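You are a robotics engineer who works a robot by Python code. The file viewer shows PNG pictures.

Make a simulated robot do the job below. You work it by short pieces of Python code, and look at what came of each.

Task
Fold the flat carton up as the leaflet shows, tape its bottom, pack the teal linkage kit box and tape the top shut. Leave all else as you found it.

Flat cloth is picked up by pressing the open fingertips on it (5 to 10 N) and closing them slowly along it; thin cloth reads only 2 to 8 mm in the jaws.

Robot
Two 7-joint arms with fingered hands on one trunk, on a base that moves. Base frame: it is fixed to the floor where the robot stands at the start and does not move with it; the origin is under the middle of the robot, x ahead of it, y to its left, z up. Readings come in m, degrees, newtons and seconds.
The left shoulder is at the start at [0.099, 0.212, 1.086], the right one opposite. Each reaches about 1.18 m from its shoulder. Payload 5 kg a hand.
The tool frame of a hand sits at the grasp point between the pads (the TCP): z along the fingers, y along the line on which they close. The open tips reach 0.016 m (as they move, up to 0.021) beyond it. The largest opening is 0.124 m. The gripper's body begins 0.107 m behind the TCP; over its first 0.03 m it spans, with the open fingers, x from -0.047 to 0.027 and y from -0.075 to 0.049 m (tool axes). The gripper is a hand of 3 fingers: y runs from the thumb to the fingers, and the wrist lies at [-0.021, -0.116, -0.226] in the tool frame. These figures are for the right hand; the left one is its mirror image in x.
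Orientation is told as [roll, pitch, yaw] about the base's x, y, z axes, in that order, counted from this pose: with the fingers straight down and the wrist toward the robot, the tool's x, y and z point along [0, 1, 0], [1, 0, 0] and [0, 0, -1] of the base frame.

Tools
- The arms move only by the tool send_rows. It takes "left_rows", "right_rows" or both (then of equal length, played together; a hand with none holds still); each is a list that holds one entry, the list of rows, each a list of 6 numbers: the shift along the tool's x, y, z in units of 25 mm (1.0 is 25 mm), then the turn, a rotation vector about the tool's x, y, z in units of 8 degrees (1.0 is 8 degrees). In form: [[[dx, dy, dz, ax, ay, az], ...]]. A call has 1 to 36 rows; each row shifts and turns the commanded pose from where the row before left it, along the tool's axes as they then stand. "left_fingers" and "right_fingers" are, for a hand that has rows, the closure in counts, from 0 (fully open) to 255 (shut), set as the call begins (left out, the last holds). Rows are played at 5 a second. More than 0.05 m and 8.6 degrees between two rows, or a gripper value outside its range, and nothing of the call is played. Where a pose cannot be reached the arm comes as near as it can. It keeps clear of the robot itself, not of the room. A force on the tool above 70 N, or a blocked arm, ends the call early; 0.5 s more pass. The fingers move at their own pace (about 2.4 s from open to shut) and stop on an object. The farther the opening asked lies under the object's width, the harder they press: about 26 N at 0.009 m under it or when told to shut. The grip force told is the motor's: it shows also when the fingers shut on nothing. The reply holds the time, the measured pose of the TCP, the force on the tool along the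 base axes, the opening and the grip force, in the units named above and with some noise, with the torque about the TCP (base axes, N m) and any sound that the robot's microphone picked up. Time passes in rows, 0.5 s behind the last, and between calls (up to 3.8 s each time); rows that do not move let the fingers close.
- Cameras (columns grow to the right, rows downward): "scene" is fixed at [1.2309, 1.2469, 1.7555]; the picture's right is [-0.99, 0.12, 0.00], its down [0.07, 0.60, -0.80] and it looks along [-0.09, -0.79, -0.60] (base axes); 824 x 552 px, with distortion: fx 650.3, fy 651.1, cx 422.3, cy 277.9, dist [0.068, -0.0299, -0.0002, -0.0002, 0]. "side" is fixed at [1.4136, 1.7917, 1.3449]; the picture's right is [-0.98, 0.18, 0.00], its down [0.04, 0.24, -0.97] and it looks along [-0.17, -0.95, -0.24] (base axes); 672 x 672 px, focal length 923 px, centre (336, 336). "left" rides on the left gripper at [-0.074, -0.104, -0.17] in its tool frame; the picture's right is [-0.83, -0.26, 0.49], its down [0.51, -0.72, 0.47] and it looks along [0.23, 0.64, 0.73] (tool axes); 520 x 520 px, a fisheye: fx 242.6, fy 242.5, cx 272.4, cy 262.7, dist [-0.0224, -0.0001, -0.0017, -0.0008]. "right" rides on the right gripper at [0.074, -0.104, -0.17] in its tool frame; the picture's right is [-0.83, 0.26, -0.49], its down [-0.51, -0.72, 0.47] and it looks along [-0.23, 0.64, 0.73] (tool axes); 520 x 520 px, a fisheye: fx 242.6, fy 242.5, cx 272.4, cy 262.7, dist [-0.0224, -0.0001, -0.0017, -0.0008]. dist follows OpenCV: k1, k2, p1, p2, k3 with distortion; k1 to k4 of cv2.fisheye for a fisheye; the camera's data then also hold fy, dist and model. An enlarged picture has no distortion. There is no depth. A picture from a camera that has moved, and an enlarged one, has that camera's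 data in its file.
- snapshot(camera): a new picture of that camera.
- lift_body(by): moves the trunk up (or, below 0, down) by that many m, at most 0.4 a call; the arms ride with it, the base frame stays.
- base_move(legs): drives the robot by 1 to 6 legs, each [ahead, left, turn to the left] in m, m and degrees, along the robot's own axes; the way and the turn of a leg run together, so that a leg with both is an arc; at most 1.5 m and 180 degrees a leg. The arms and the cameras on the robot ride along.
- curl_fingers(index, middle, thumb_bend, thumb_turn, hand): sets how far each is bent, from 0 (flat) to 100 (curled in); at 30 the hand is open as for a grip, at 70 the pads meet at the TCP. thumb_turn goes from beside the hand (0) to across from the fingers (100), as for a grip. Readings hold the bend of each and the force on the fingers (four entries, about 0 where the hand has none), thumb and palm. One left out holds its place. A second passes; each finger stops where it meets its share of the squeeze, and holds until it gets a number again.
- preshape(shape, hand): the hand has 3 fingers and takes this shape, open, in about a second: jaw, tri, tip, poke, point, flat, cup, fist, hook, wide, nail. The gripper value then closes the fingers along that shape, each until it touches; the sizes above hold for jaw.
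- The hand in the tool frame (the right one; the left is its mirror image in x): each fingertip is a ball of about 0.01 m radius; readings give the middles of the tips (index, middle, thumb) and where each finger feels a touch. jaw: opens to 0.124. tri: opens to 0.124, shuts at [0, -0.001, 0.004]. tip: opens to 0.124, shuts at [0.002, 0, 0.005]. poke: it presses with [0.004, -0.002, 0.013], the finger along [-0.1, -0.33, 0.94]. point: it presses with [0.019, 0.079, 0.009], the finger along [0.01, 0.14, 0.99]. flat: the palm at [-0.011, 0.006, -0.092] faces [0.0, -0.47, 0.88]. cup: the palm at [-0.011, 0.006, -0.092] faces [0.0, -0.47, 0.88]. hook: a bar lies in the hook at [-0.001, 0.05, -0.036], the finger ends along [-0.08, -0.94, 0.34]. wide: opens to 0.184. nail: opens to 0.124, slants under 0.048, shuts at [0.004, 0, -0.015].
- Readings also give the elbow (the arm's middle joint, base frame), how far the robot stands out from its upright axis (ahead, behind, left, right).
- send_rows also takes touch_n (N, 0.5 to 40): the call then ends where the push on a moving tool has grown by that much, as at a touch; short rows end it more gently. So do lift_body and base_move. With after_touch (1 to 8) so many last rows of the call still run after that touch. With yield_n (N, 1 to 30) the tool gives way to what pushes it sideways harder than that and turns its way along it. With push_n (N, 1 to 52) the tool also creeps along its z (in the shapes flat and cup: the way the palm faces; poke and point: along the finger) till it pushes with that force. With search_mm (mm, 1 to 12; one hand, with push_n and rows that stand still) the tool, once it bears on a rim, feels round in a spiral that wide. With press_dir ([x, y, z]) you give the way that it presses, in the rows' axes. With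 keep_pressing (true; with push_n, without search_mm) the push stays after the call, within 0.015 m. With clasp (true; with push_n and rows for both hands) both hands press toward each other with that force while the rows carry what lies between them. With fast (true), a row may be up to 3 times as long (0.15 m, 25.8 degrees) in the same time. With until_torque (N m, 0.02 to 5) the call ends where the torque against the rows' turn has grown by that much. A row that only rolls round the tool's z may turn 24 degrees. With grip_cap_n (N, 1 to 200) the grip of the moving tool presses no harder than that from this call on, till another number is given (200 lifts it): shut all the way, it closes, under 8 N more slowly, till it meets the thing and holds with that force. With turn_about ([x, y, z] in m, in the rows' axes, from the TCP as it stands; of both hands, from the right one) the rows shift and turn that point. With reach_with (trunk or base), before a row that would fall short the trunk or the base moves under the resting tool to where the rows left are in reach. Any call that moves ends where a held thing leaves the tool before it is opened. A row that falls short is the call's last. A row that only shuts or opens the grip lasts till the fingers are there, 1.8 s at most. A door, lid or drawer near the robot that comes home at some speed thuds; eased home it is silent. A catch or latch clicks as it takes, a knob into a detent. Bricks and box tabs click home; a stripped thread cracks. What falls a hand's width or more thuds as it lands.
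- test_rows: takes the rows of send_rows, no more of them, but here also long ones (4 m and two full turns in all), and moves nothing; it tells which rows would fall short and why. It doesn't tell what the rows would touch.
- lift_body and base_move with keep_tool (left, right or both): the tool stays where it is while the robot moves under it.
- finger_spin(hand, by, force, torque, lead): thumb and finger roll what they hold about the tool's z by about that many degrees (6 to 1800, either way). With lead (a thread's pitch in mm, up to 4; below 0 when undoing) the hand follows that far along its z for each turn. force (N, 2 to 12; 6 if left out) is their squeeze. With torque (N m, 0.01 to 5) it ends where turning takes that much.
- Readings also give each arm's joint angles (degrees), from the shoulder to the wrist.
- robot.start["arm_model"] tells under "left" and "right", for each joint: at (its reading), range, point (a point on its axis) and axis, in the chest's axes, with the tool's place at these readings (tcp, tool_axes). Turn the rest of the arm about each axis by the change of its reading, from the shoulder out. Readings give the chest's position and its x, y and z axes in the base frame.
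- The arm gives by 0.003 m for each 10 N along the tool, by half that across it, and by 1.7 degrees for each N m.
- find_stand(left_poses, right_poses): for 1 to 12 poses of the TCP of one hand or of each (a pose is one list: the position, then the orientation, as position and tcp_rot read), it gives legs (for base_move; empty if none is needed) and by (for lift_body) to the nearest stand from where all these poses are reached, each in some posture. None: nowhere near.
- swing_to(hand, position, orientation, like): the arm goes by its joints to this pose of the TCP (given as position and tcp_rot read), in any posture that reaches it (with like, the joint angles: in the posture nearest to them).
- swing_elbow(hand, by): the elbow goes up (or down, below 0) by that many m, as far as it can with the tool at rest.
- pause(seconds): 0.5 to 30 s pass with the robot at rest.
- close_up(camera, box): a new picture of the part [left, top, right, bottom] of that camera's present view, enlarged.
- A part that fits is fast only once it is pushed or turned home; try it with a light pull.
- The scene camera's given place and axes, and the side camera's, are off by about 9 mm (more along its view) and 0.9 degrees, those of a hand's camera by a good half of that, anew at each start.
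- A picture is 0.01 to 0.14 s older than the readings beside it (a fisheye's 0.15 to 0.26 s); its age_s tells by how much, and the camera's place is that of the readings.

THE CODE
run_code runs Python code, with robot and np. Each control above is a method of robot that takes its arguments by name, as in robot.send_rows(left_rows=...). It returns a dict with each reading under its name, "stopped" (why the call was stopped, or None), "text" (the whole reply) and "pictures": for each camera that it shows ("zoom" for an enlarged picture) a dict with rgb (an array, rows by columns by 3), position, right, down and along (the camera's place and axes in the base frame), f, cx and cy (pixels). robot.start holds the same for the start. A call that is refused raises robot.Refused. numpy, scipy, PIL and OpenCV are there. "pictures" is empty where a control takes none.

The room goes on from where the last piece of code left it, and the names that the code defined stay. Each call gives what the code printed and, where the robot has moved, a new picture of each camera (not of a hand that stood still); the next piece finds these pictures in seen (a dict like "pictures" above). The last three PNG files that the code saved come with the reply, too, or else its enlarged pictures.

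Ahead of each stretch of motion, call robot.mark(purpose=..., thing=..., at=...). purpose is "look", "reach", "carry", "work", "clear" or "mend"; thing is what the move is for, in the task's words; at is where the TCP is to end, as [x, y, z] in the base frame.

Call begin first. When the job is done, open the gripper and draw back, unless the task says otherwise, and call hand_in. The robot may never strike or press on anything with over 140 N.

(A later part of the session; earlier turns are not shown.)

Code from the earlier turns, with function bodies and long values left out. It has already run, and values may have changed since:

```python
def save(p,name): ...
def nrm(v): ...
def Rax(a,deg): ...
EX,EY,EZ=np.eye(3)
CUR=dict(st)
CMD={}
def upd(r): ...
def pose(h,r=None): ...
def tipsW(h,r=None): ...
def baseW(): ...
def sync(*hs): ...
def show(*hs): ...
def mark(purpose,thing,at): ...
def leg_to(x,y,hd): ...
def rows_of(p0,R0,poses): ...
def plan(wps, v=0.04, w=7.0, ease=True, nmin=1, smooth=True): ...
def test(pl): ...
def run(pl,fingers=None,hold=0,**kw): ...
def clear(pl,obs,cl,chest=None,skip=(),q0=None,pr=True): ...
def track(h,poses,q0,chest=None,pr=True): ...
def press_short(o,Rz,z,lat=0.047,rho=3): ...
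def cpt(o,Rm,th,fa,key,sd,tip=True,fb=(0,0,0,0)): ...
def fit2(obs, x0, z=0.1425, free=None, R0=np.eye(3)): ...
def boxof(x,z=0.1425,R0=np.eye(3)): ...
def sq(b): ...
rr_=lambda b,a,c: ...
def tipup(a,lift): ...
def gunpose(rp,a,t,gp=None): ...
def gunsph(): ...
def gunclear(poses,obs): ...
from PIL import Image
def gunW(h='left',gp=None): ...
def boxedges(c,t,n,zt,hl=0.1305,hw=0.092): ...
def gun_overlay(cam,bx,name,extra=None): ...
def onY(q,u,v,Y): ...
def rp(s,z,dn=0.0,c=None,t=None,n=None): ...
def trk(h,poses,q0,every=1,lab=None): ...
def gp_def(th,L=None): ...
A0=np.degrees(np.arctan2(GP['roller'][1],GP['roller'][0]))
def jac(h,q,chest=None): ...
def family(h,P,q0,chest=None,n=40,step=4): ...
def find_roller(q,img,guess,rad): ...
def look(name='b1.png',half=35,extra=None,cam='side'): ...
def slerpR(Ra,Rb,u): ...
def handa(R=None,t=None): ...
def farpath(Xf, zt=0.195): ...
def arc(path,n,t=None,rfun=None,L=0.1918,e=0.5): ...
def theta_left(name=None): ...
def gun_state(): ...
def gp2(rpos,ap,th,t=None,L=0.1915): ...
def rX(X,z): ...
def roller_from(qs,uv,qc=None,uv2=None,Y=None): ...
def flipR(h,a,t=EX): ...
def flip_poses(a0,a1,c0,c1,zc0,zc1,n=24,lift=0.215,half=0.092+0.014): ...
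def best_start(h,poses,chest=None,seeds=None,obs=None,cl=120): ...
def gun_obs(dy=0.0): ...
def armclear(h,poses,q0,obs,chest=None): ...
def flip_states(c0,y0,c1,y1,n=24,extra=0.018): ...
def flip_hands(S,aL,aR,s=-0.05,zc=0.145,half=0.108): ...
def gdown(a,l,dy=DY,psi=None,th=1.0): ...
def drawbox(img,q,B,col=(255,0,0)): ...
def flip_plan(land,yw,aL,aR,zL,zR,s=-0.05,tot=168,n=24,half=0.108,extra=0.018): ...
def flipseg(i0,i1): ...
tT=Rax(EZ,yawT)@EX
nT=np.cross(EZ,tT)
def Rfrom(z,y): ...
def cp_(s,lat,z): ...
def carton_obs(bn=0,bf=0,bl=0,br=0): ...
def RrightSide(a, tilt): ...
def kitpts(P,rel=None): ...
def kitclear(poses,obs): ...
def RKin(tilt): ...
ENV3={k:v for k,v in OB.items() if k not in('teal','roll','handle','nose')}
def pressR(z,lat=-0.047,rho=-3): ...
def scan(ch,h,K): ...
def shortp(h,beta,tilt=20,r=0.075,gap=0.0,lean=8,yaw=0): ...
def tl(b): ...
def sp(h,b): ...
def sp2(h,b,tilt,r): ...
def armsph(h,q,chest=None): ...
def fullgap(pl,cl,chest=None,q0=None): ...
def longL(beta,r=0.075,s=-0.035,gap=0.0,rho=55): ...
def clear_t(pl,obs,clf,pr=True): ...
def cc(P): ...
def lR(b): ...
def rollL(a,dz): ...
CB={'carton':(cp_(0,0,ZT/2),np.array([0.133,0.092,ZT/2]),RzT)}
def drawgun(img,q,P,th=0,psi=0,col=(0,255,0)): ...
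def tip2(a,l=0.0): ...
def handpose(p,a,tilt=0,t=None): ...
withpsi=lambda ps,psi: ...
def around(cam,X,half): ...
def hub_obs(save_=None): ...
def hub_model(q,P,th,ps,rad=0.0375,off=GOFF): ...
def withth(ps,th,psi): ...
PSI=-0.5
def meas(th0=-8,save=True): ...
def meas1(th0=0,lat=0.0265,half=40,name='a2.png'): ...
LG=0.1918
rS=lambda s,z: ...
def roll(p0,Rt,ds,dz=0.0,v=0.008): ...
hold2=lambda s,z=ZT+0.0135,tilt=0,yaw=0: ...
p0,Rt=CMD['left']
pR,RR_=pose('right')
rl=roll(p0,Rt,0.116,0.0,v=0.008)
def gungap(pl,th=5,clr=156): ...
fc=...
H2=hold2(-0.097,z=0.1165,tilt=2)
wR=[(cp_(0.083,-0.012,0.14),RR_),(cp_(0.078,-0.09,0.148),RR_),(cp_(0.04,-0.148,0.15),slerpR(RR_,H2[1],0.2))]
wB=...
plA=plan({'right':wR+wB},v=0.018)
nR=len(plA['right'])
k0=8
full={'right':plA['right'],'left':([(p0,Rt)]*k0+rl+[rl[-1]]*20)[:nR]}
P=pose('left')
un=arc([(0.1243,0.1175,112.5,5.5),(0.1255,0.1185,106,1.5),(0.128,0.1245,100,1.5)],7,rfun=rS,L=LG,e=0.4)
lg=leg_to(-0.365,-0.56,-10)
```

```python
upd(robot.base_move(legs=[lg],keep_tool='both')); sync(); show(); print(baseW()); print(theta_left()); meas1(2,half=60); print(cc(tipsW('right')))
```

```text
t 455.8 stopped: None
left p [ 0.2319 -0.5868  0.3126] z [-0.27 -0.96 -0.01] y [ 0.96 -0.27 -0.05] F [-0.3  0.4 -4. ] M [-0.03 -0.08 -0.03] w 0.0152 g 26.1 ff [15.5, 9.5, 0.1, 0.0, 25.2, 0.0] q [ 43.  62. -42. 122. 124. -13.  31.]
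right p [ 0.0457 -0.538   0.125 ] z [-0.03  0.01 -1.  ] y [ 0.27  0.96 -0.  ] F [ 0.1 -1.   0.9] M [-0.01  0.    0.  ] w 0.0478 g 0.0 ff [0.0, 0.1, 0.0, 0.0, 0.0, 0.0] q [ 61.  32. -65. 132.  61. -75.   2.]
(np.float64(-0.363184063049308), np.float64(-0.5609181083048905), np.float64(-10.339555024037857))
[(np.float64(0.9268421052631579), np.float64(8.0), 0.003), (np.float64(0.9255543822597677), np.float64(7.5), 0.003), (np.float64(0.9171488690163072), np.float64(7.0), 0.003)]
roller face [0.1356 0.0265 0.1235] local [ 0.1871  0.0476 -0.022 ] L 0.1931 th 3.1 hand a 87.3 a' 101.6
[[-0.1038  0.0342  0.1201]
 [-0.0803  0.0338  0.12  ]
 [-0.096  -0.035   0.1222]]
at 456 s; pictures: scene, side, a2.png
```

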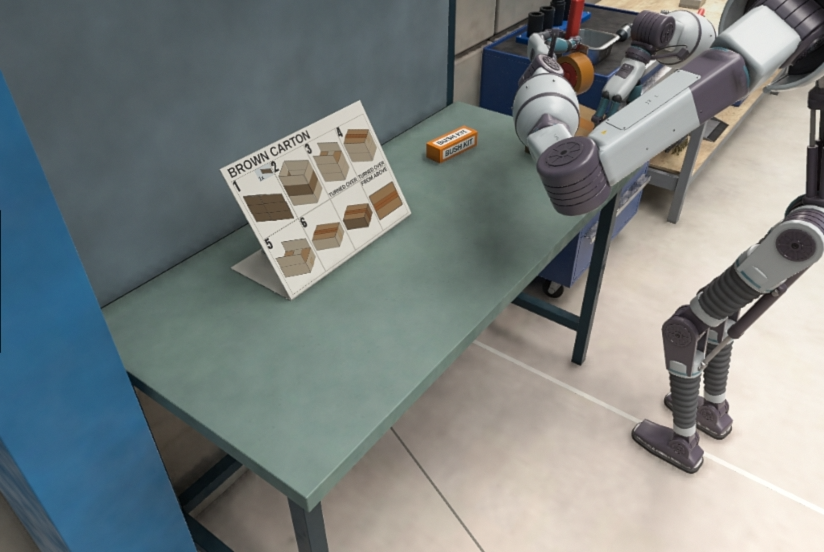

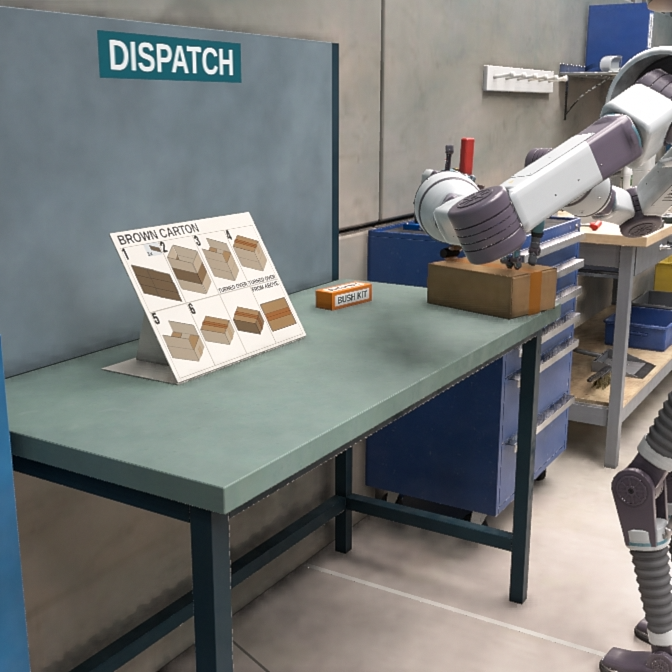

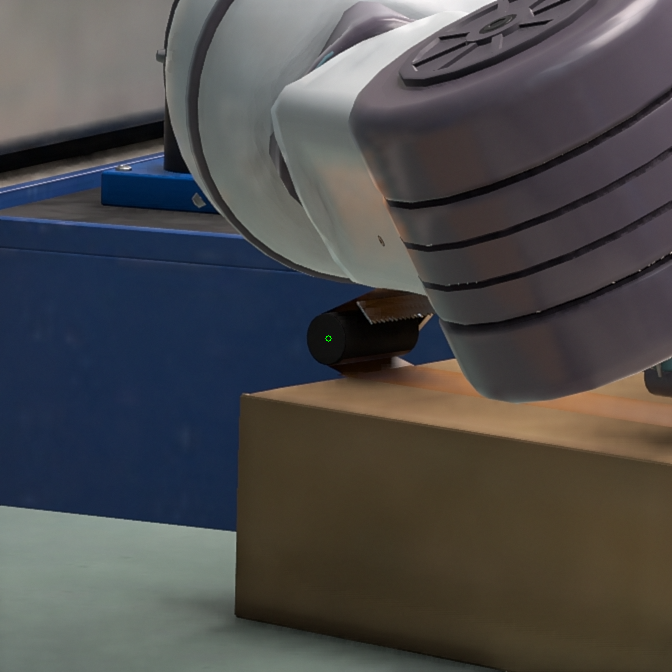

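```python
LG=0.1925
P=CMD['left']; ro=cc(P[0]+P[1]@gp_def(3.3,LG)['roller']); print(ro)
fpath=[(ro[0],ro[2],handa()+A0+3.3,3.3),(0.143,0.128,78,4),(0.154,0.121,45,7),(0.158,0.104,14,9),(0.157,0.093,2,9.5)]
fc=arc(fpath,34,rfun=rS,L=LG,e=0.6)
print(np.abs(np.array(rows_of(*CMD['left'],fc))).max(0))
Q=track('left',fc,CUR['left_joint angles']); print(np.round(Q[::3]))
clear({'left':fc},{**ENV3,**CB},{'left':230}); print(armclear('left',fc,CUR['left_joint angles'],{**ENV3,**CB})[0])
print(fullgap({'left':fc,'right':[H2]*len(fc)},{'left':230,'right':156})); test({'left':fc}); print(cc(fc[-1][0]),handa(fc[-1][1]))
```

```text
[ 0.1359 -0.0006  0.1241]
[0.1736 0.5839 0.0551 0.0313 0.0231 0.5514]
left end [ 83.  23. -76.  39. 128. -86. 100.] max step 5 min|q6| 12 max err 0.000 margins [86. 46. 71. 22. 36. 29. 72.]
[[ 46.  63. -44. 122. 123. -12.  34.]
 [ 56.  64. -54. 120. 119. -12.  46.]
 [ 67.  63. -63. 117. 115. -15.  60.]
 [ 74.  61. -68. 112. 113. -22.  72.]
 [ 79.  57. -70. 104. 114. -31.  81.]
 [ 82.  51. -72.  95. 117. -41.  87.]
 [ 84.  46. -74.  85. 121. -51.  92.]
 [ 84.  40. -75.  74. 124. -60.  95.]
 [ 84.  35. -76.  64. 126. -68.  97.]
 [ 84.  30. -76.  54. 128. -76.  99.]
 [ 84.  26. -76.  46. 128. -82. 100.]
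 [ 83.  23. -76.  39. 128. -86. 100.]]
left [((0.018, 33, 40), 'wall'), ((0.031, 33, 4), 'table'), ((0.042, 33, 34), 'bush'), ((0.138, 33, 44), 'carton'), ((0.21, 33, 33), 'cab')] margin (22, 0.0, 0) maxerr 0.0 [ 81.  22. -69.  39. 122. -87. 102.]
[('wall', (0.051, 33, 1)), ('bush', (0.129, 33, 1)), ('carton', (0.155, 33, 4))]
(0.114, 0, 27, 35)
34 rows: every row is in reach
[0.3494 0.005  0.0997] -18.633999210646984
at 456 s; pictures: scene, side
```

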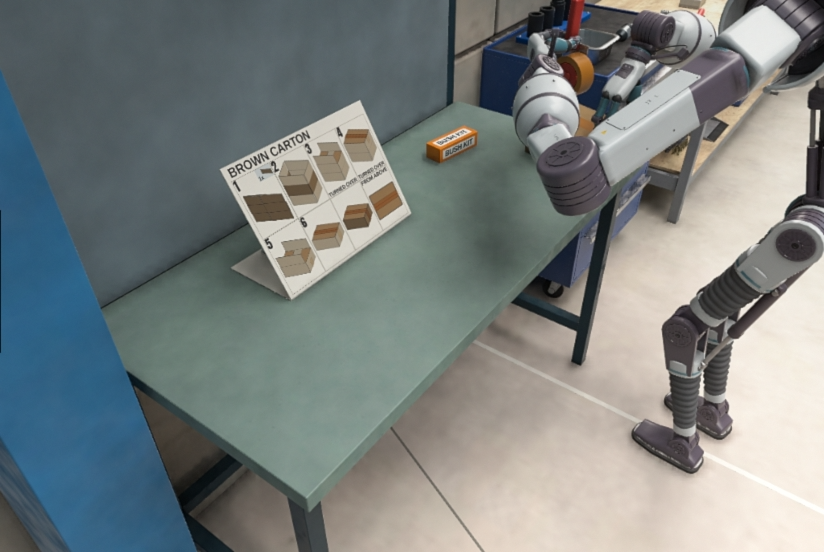

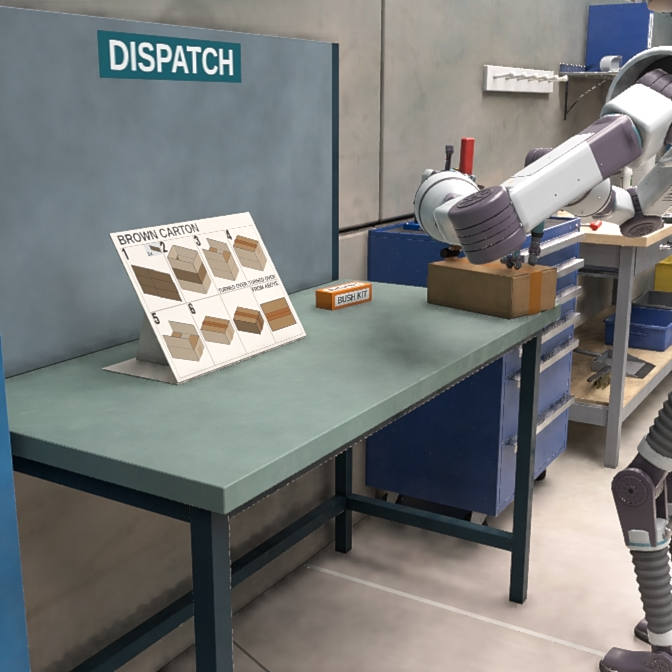

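```python
pR,RR_=CMD['right']; H2=(pR-EZ*0.0098,Rax(tT,1.8)@RR_)
fa=arc([fpath[0],fpath[1],fpath[2],(0.157,0.111,26,8.3)],26,rfun=rS,L=LG,e=0.8)
print(np.abs(np.array(rows_of(*CMD['left'],fa))).max(0))
pl={'left':fa,'right':[(pR-EZ*0.0098*min(1,(i+1)/5),slerpR(RR_,H2[1],min(1,(i+1)/3))) for i in range(len(fa))]}
run(pl,hold=2); show(); print(theta_left()); meas1(8,half=50)
```

```text
[0.1685 0.6223 0.0546 0.0318 0.0232 0.5808]
t 461.4 stopped: None
left p [ 0.4557 -0.6478  0.1957] z [-0.28 -0.96 -0.01] y [ 0.11 -0.03 -0.99] F [-0.6  0.2 -3.8] M [-0.08 -0.34 -0.03] w 0.0147 g 25.9 ff [14.2, 14.2, 0.1, 0.1, 24.5, 0.0] q [ 87.  38. -80.  69. 128. -63.  95.]
right p [ 0.0447 -0.5384  0.1204] z [-0.02  0.02 -1.  ] y [0.27 0.96 0.02] F [ 1.1 -0.5 12. ] M [-0.44  0.19  0.03] w 0.0485 g 0.0 ff [0.1, 0.0, 0.0, 0.0, 12.4, 0.0] q [ 60.  32. -65. 131.  60. -73.   1.]
[(np.float64(0.9007748062984254), np.float64(12.5), 0), (np.float64(0.8964053919121318), np.float64(12.0), 0), (np.float64(0.8940313606474456), np.float64(12.5), 0.003)]
roller face [0.157  0.0265 0.1102] local [ 0.1805  0.0656 -0.0187] L 0.1921 th 8.8 hand a 6.5 a' 26.5
at 461 s; pictures: scene, right, left, side, a2.png
```

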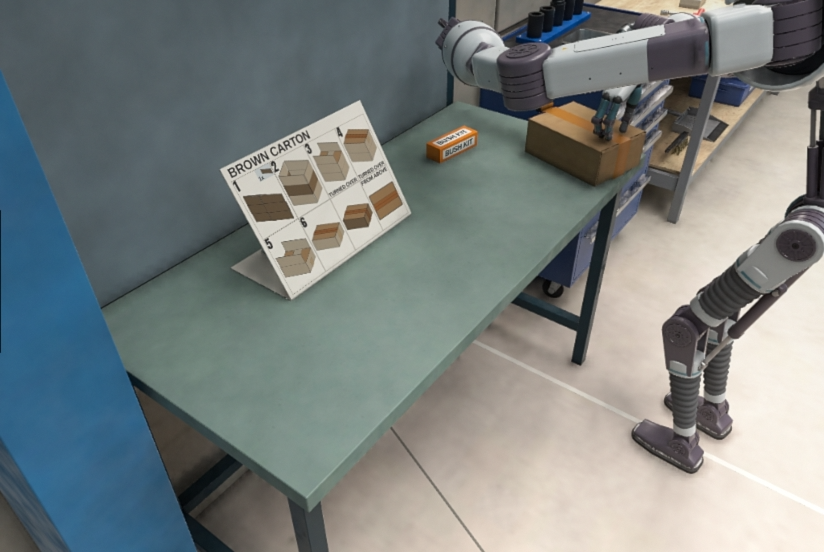

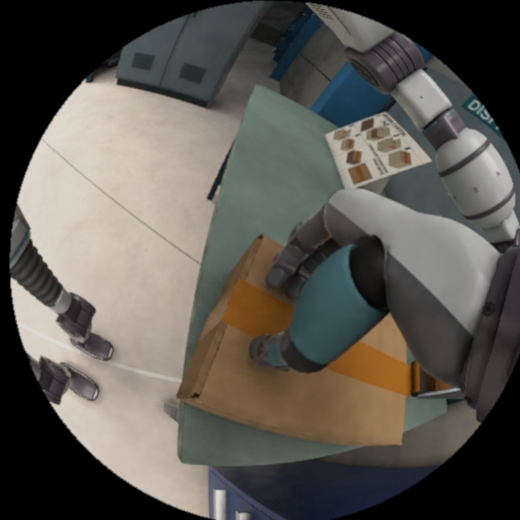

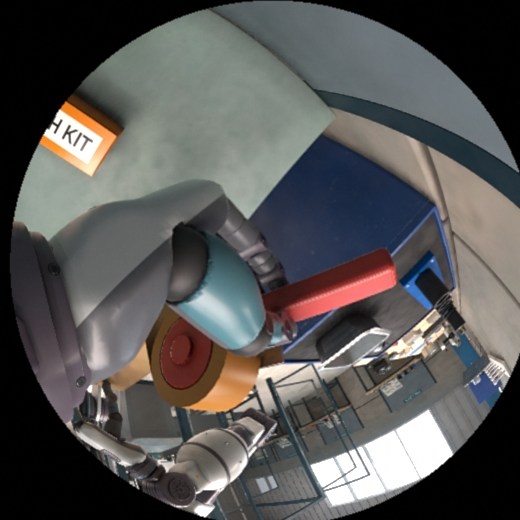

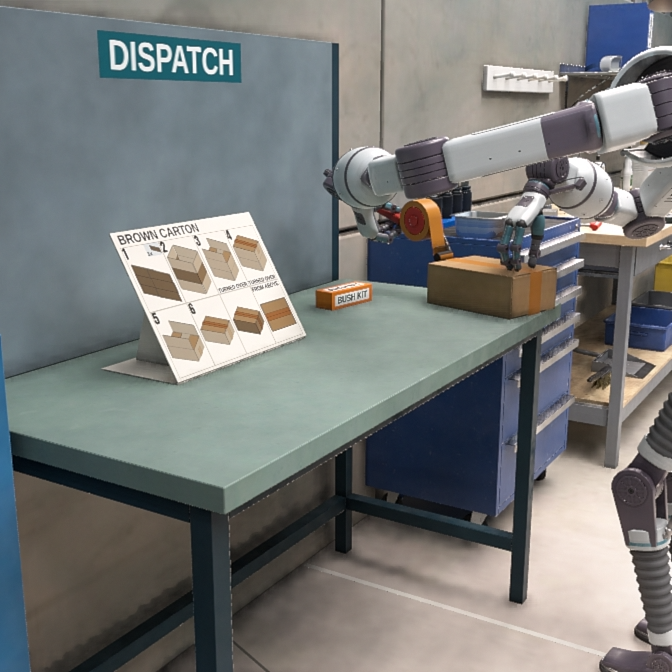

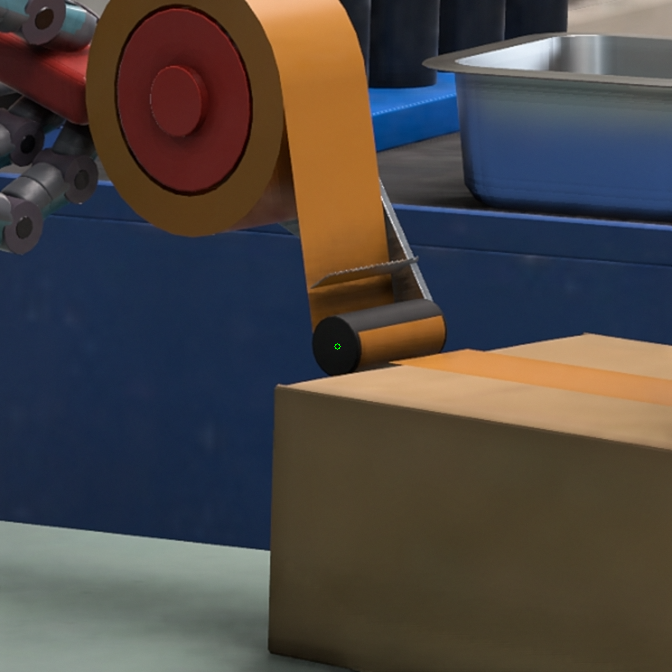

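```python
fb=arc([(0.157,0.111,26,8.3),(0.156,0.100,12,9.2),(0.152,0.0925,2,9.6)],12,rfun=rS,L=LG,e=0.9)
H2=(H2[0]-EZ*0.0005,Rax(tT,-1.0)@H2[1])
pl={'left':fb,'right':[H2]*len(fb)}
clear({'left':fb},{**ENV3,**CB},{'left':230})
if test(pl):
    run(pl,hold=2); show(); th=theta_left(); print(th)
    P=pose('left'); print('roller',cc(P[0]+P[1]@gp_def(th[0][1]-3.5,LG)['roller']),handa())
    z,q=around('side',P[0]+P[1]@np.array([0.05,-0.05,-0.1]),75); save(z,'a2.png')
```

```text
left [((0.023, 11, 40), 'wall'), ((0.031, 11, 4), 'table'), ((0.04, 11, 34), 'bush'), ((0.142, 11, 44), 'carton'), ((0.21, 6, 11), 'cab')] margin (29, 0.0, 11) maxerr 0.0 [ 82.  23. -74.  41. 127. -86. 101.]
12 rows: every row is in reach
t 464.3 stopped: None
left p [ 0.4688 -0.6536  0.0987] z [-0.28 -0.96  0.  ] y [-0.31  0.09 -0.95] F [ 0.3 -0.3 -4.6] M [-0.1  -0.3   0.02] w 0.0154 g 25.5 ff [16.6, 11.7, 0.0, 0.0, 24.3, 0.0] q [ 85.  24. -83.  42. 135. -83. 100.]
right p [ 0.045  -0.5383  0.1199] z [-0.03  0.02 -1.  ] y [0.27 0.96 0.01] F [ 0.2 -0.5 12. ] M [-0.42  0.17 -0.06] w 0.0494 g 0.0 ff [0.0, 0.9, 0.0, 0.1, 11.7, 0.0] q [ 61.  32. -65. 131.  60. -74.   1.]
[(np.float64(0.7366902701285077), np.float64(9.5), 0), (np.float64(0.7355479989537013), np.float64(9.0), 0), (np.float64(0.7298565840938722), np.float64(8.5), 0)]
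roller [ 0.1505 -0.0002  0.1039] -18.700146392858343
at 464 s; pictures: scene, left, side, a2.png
```

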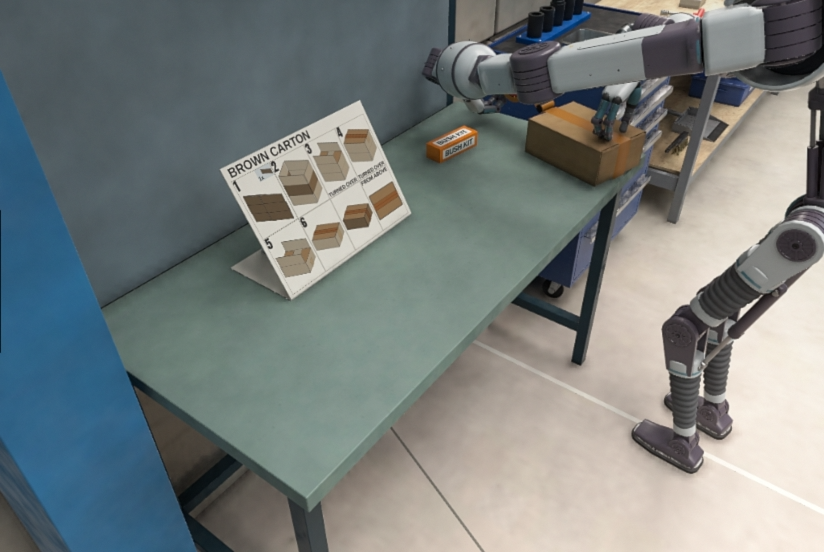

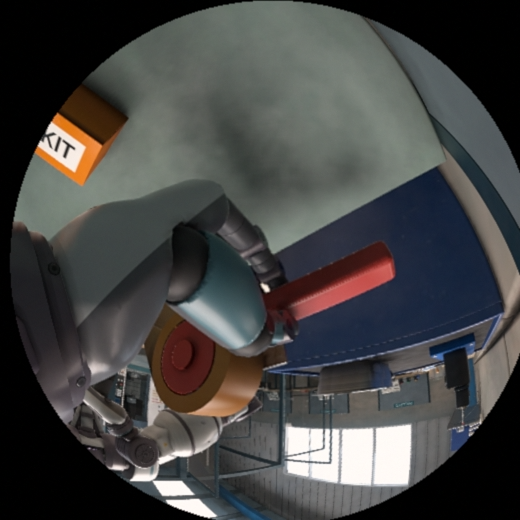

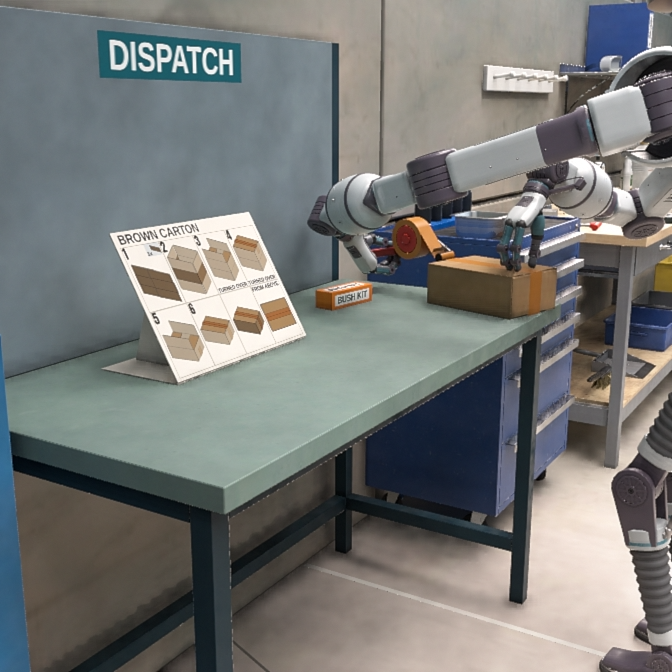

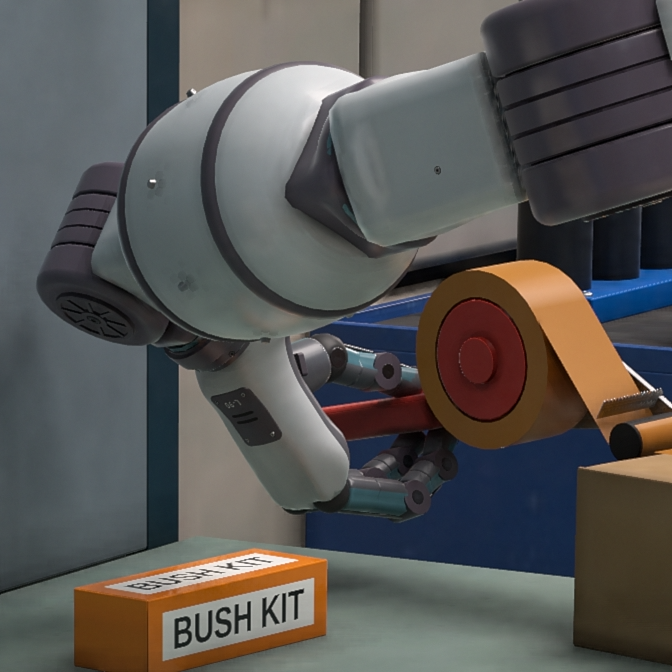

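```python
meas1(5,half=30); 
z,qc=around('scene',cp_(0.15,0,0.11),30); save(z,'a1.png')
z=robot.snapshot(camera='right')['pictures']['right']; Image.fromarray(z['rgb'][310:450,350:490]).resize((840,840),Image.LANCZOS).save('a3.png')
z,c=hub_obs(); print((c.min(0)+c.max(0))/2)
```

```text
roller face [0.1516 0.0265 0.1102] local [ 0.1852  0.0505 -0.0216] L 0.1919 th 4.1 hand a -18.7 a' -3.5
[187.5 357.5]
at 464 s; pictures: a2.png, a1.png, a3.png
```

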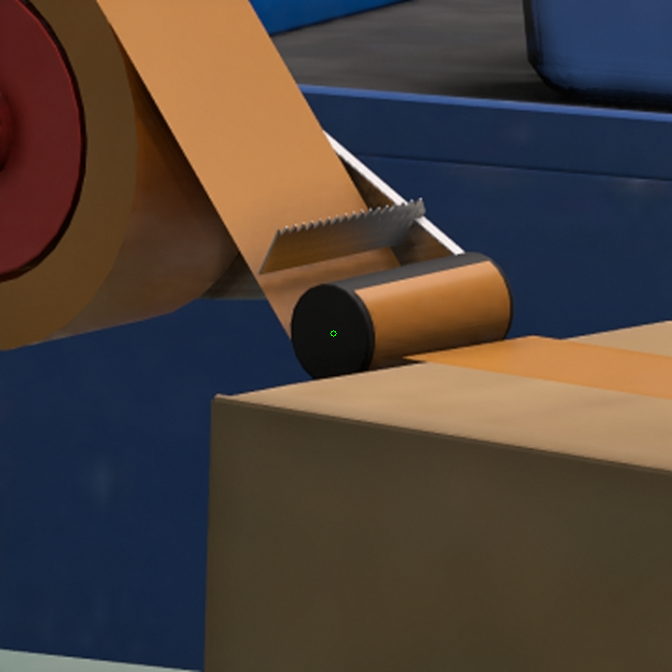

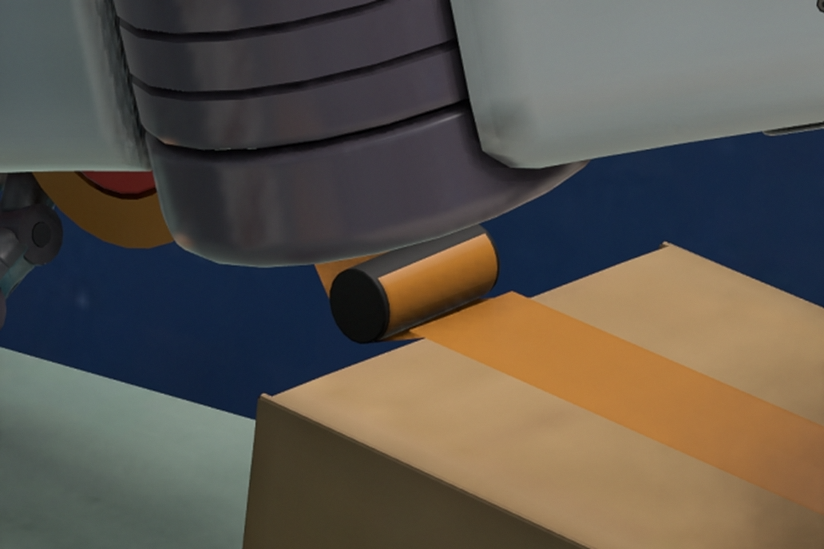

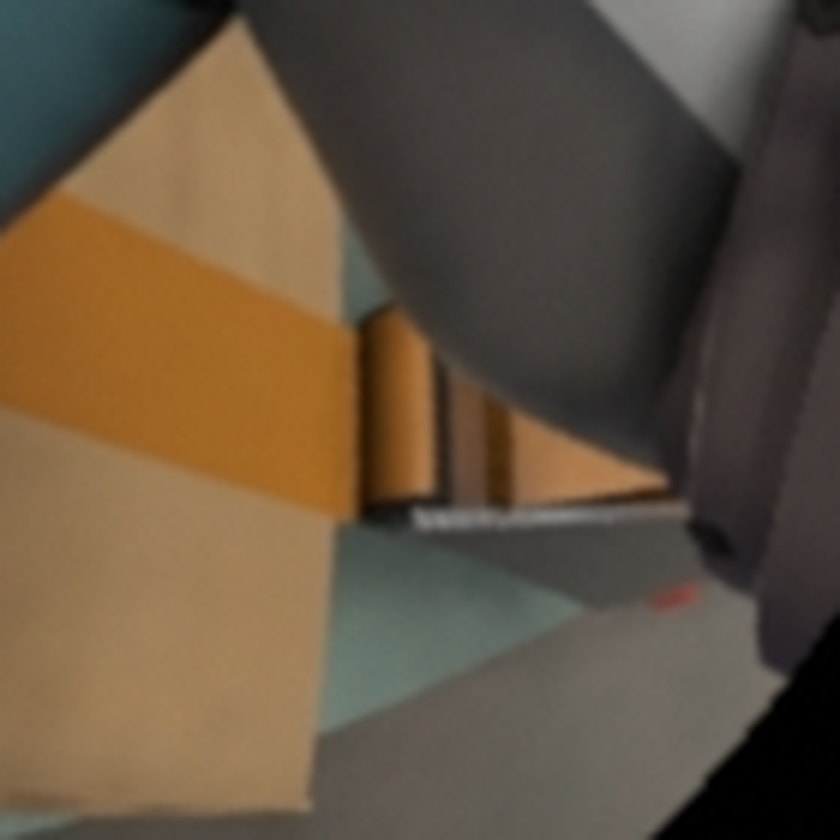

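```python
p0,R0_=CMD['left']
def tiltgun(R,da): return Rax(nT,-da)@R
print(handa(tiltgun(R0_,4.5)))
u=np.array([0.08,0.22,0.4,0.6,0.78,0.92,1.0])
seg_=[(p0+tT*0.0025*min(1,2*x),tiltgun(R0_,4.5*x)) for x in u]
clear({'left':seg_},{**ENV3,**CB},{'left':230})
run({'left':seg_},hold=3); show('left'); print(theta_left()); z,c=hub_obs(); print((c.min(0)+c.max(0))/2)
z,qs=around('side',cp_(0.17,0.02,0.11),40); P=pose('left'); Image.fromarray(drawgun(z['rgb'].copy(),qs,P,psi=PSI,th=4.1)).save('a2.png')
z,qc=around('scene',cp_(0.15,0,0.10),30); Image.fromarray(drawgun(z['rgb'].copy(),qc,P,psi=PSI,th=4.1)).save('a1.png')
```

```text
-14.233999210646981
left [((0.023, 2, 40), 'wall'), ((0.03, 1, 4), 'table'), ((0.04, 0, 34), 'bush'), ((0.145, 6, 44), 'carton'), ((0.21, 3, 11), 'cab')] margin (30, 0.0, 0) maxerr 0.0 [ 83.  25. -76.  44. 128. -81.  98.]
t 466.8 stopped: None
left p [ 0.4712 -0.653   0.0999] z [-0.28 -0.96  0.  ] y [-0.24  0.07 -0.97] F [ 0.1 -0.  -3.7] M [-0.04 -0.27  0.  ] w 0.0154 g 25.9 ff [16.2, 12.3, 0.0, 0.0, 24.5, 0.1] q [ 85.  26. -83.  45. 134. -80.  98.]
[(np.float64(0.8769270298047277), np.float64(9.0), 0), (np.float64(0.8754813863928113), np.float64(8.5), 0), (np.float64(0.8703324808184143), np.float64(9.5), 0)]
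[187.5 357. ]
at 467 s; pictures: scene, left, side, a2.png, a1.png
```

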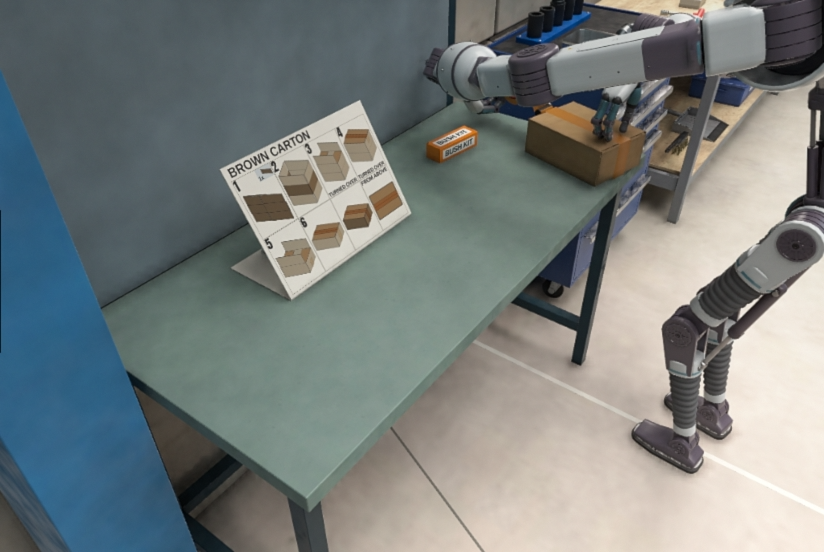

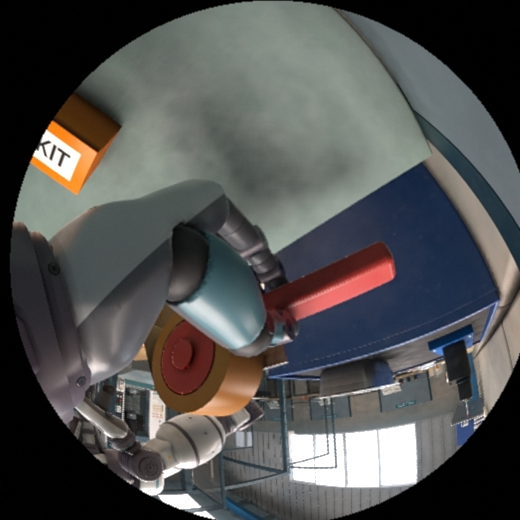

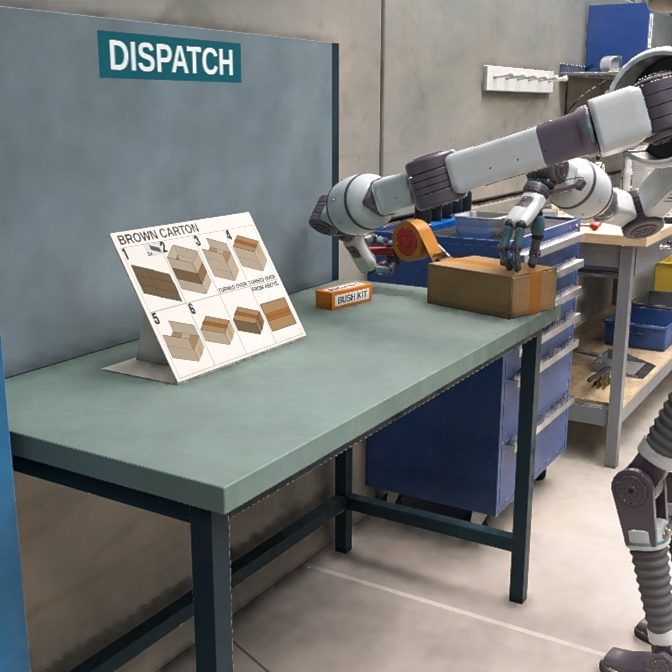

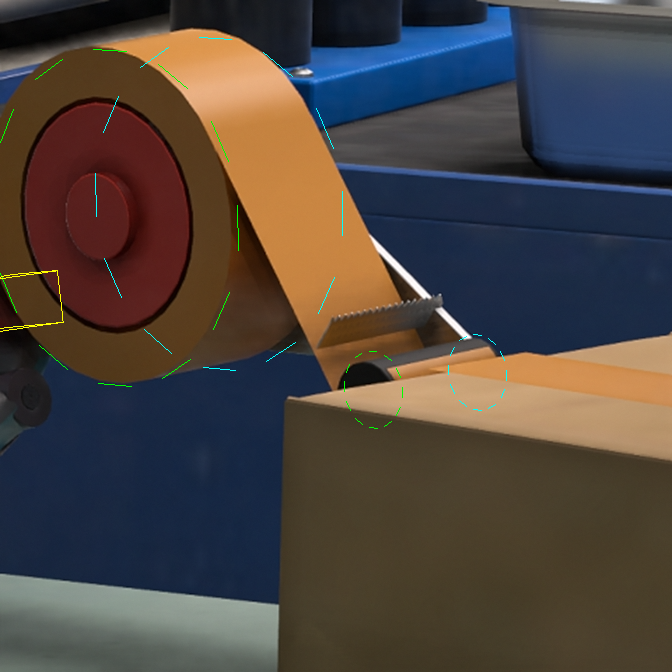

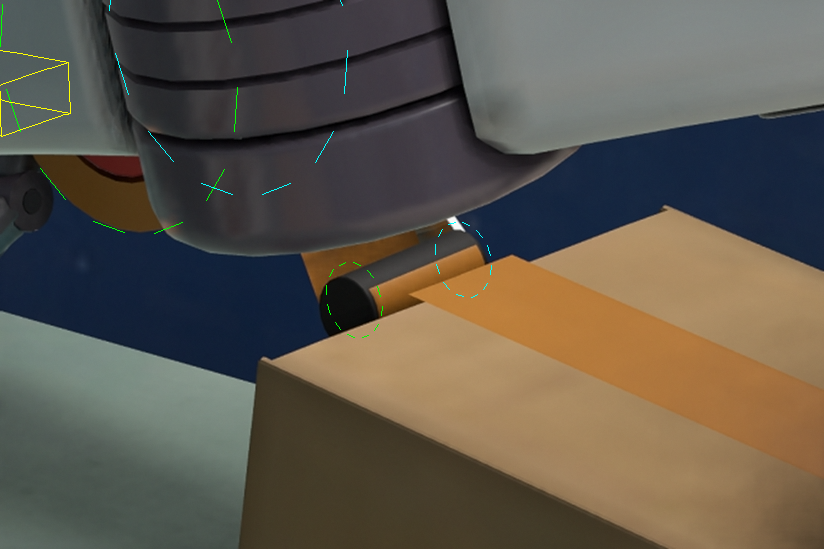

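```python
Rw=CMD['left'][1]
r=run({'left':[CMD['left']]*11},push_n=5.5,press_dir=[float(x) for x in Rw.T@(-tT)]); show(); print(theta_left()); z,c=hub_obs(); print((c.min(0)+c.max(0))/2)
P=pose('left'); print(cc(P[0]),handa())
z,qs=around('side',cp_(0.17,0.02,0.11),40); Image.fromarray(drawgun(z['rgb'].copy(),qs,P,psi=PSI,th=6)).save('a2.png')
z,qc=around('scene',cp_(0.15,0,0.10),30); Image.fromarray(drawgun(z['rgb'].copy(),qc,P,psi=PSI,th=6)).save('a1.png')
```

```text
t 469.2 stopped: None
   heard: rip
left p [ 0.4649 -0.6527  0.0976] z [-0.28 -0.96  0.  ] y [-0.24  0.07 -0.97] F [ 5.6 -0.5 -3.8] M [-0.07 -0.28  0.04] w 0.0154 g 26.4 ff [16.1, 12.2, 0.0, 0.1, 25.0, 0.0] q [ 85.  27. -82.  47. 133. -78.  98.]
right p [ 0.0461 -0.5388  0.1198] z [-0.03  0.01 -1.  ] y [0.27 0.96 0.  ] F [-0.5 -1.4 11.8] M [-0.48  0.23 -0.01] w 0.0498 g 0.1 ff [0.0, 0.0, 0.0, 0.0, 12.3, 0.0] q [ 61.  32. -65. 131.  60. -74.   1.]
[(np.float64(0.8807315816589387), np.float64(9.0), 0), (np.float64(0.8803308348410442), np.float64(8.5), 0), (np.float64(0.8753213367609255), np.float64(8.0), 0)]
[188.  357.5]
[0.339  0.0032 0.0976] -14.600436237405681
at 469 s; pictures: scene, left, side, a2.png, a1.png
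```

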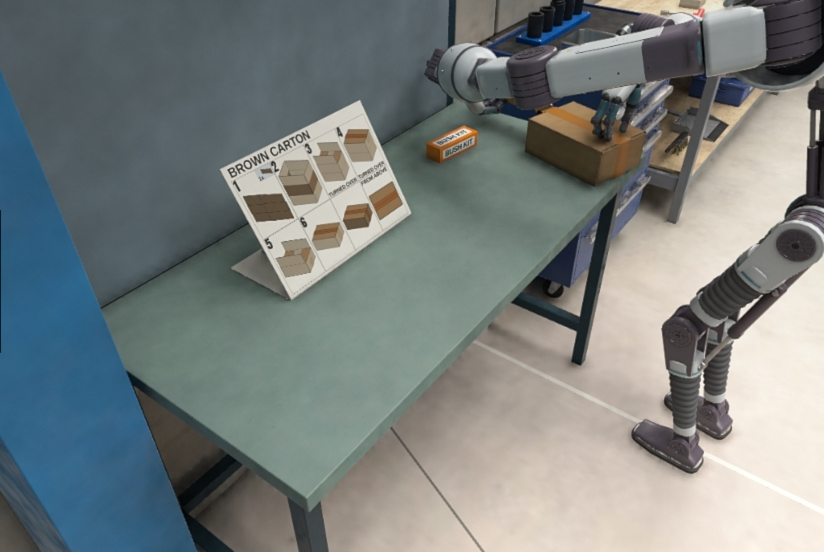

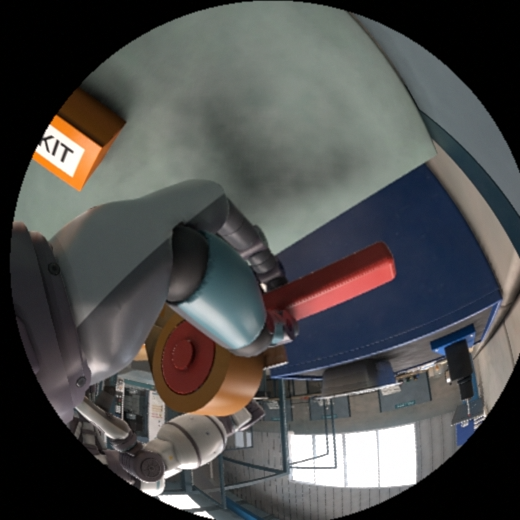

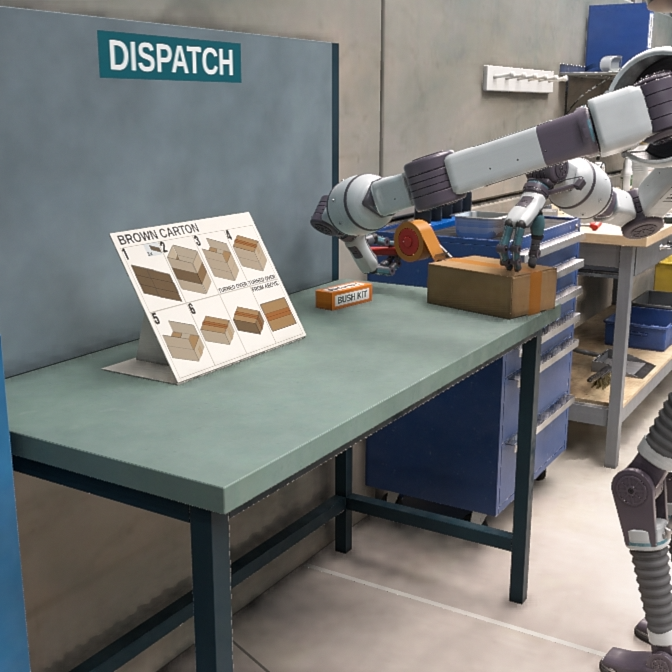

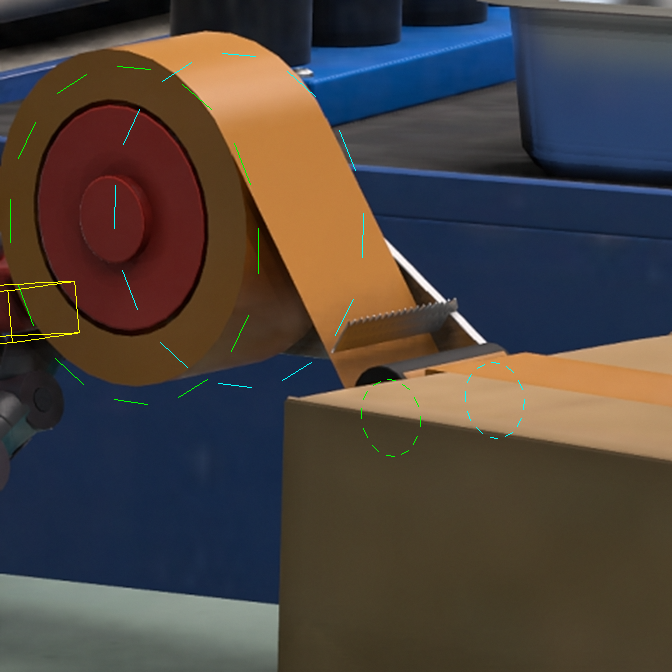

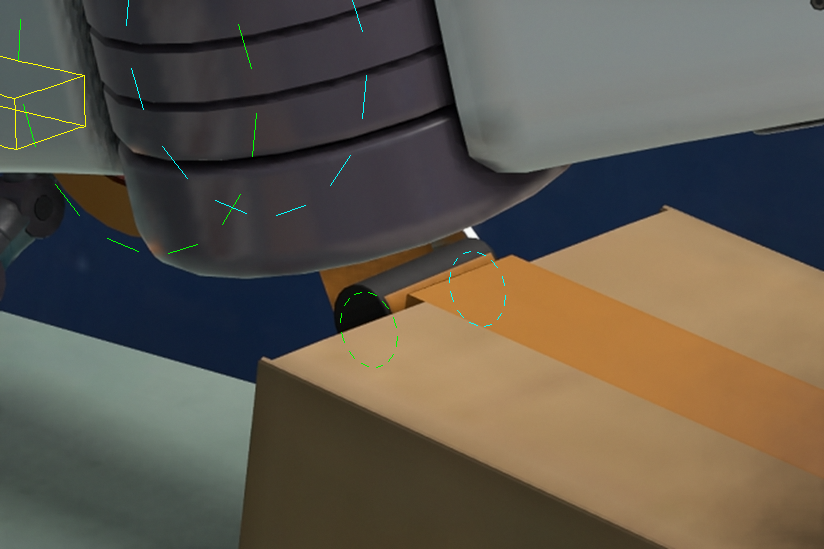

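```python
p0,R0_=CMD['left']
u=np.r_[0.4,0.8,np.ones(9),0.7,0.4]; u=np.cumsum(u)/u.sum()
seg_=[(p0-EZ*0.0185*min(1,x*1.35),tiltgun(R0_,5.8*max(0,(x-0.25)/0.75))) for x in u]
clear({'left':seg_},{**ENV3,**CB},{'left':230}); print(armclear('left',seg_,CUR['left_joint angles'],{**ENV3,**CB})[0])
Rm_=tiltgun(R0_,3)
r=run({'left':seg_},hold=2,push_n=5.2,press_dir=[float(x) for x in Rm_.T@(-tT)]); show(); th=theta_left(); print(th); z,c=hub_obs(); print((c.min(0)+c.max(0))/2)
P=pose('left'); print(cc(P[0]),handa(),'roller',cc(P[0]+P[1]@gp_def(th[0][1]-3.8,LG)['roller']))
z,qs=around('side',cp_(0.24,0.02,0.08),50); Image.fromarray(drawgun(z['rgb'].copy(),qs,P,psi=PSI,th=th[0][1]-3.8)).save('a2.png')
z=robot.snapshot(camera='left')['pictures']['left']; Image.fromarray(z['rgb'][270:470,50:250]).resize((800,800),Image.LANCZOS).save('a1.png')
```

```text
left [((0.01, 12, 4), 'table'), ((0.032, 12, 34), 'bush'), ((0.034, 2, 40), 'wall'), ((0.132, 12, 44), 'carton'), ((0.21, 7, 11), 'cab')] margin (31, 0.0, 0) maxerr 0.0 [ 79.  27. -72.  49. 123. -77.  96.]
[('wall', (0.069, 0, 1)), ('bush', (0.102, 12, 1)), ('table', (0.142, 12, 1))]
t 472.4 stopped: None
   heard: rip
left p [ 0.4638 -0.6522  0.0805] z [-0.28 -0.96  0.  ] y [-0.14  0.04 -0.99] F [ 3.8 -0.1 -3.9] M [-0.06 -0.34  0.02] w 0.0156 g 26.3 ff [14.5, 14.7, 0.0, 0.0, 25.4, 0.0] q [ 82.  28. -81.  50. 132. -74.  94.]
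right p [ 0.0442 -0.5384  0.1208] z [-0.02  0.01 -1.  ] y [0.27 0.96 0.01] F [ 0.5 -0.3 13.3] M [-0.38  0.11 -0.05] w 0.0479 g 0.1 ff [0.0, 2.2, 0.0, 0.0, 11.3, 0.1] q [ 61.  32. -65. 131.  60. -74.   1.]
[(np.float64(0.8560913705583756), np.float64(11.5), 0.003), (np.float64(0.8538904178133601), np.float64(11.5), 0), (np.float64(0.8522130532633159), np.float64(11.0), 0)]
[188.  356.5]
[0.3378 0.0034 0.0805] -8.50011490351169 roller [0.1483 0.0008 0.0459]
at 472 s; pictures: scene, left, side, a2.png, a1.png
```

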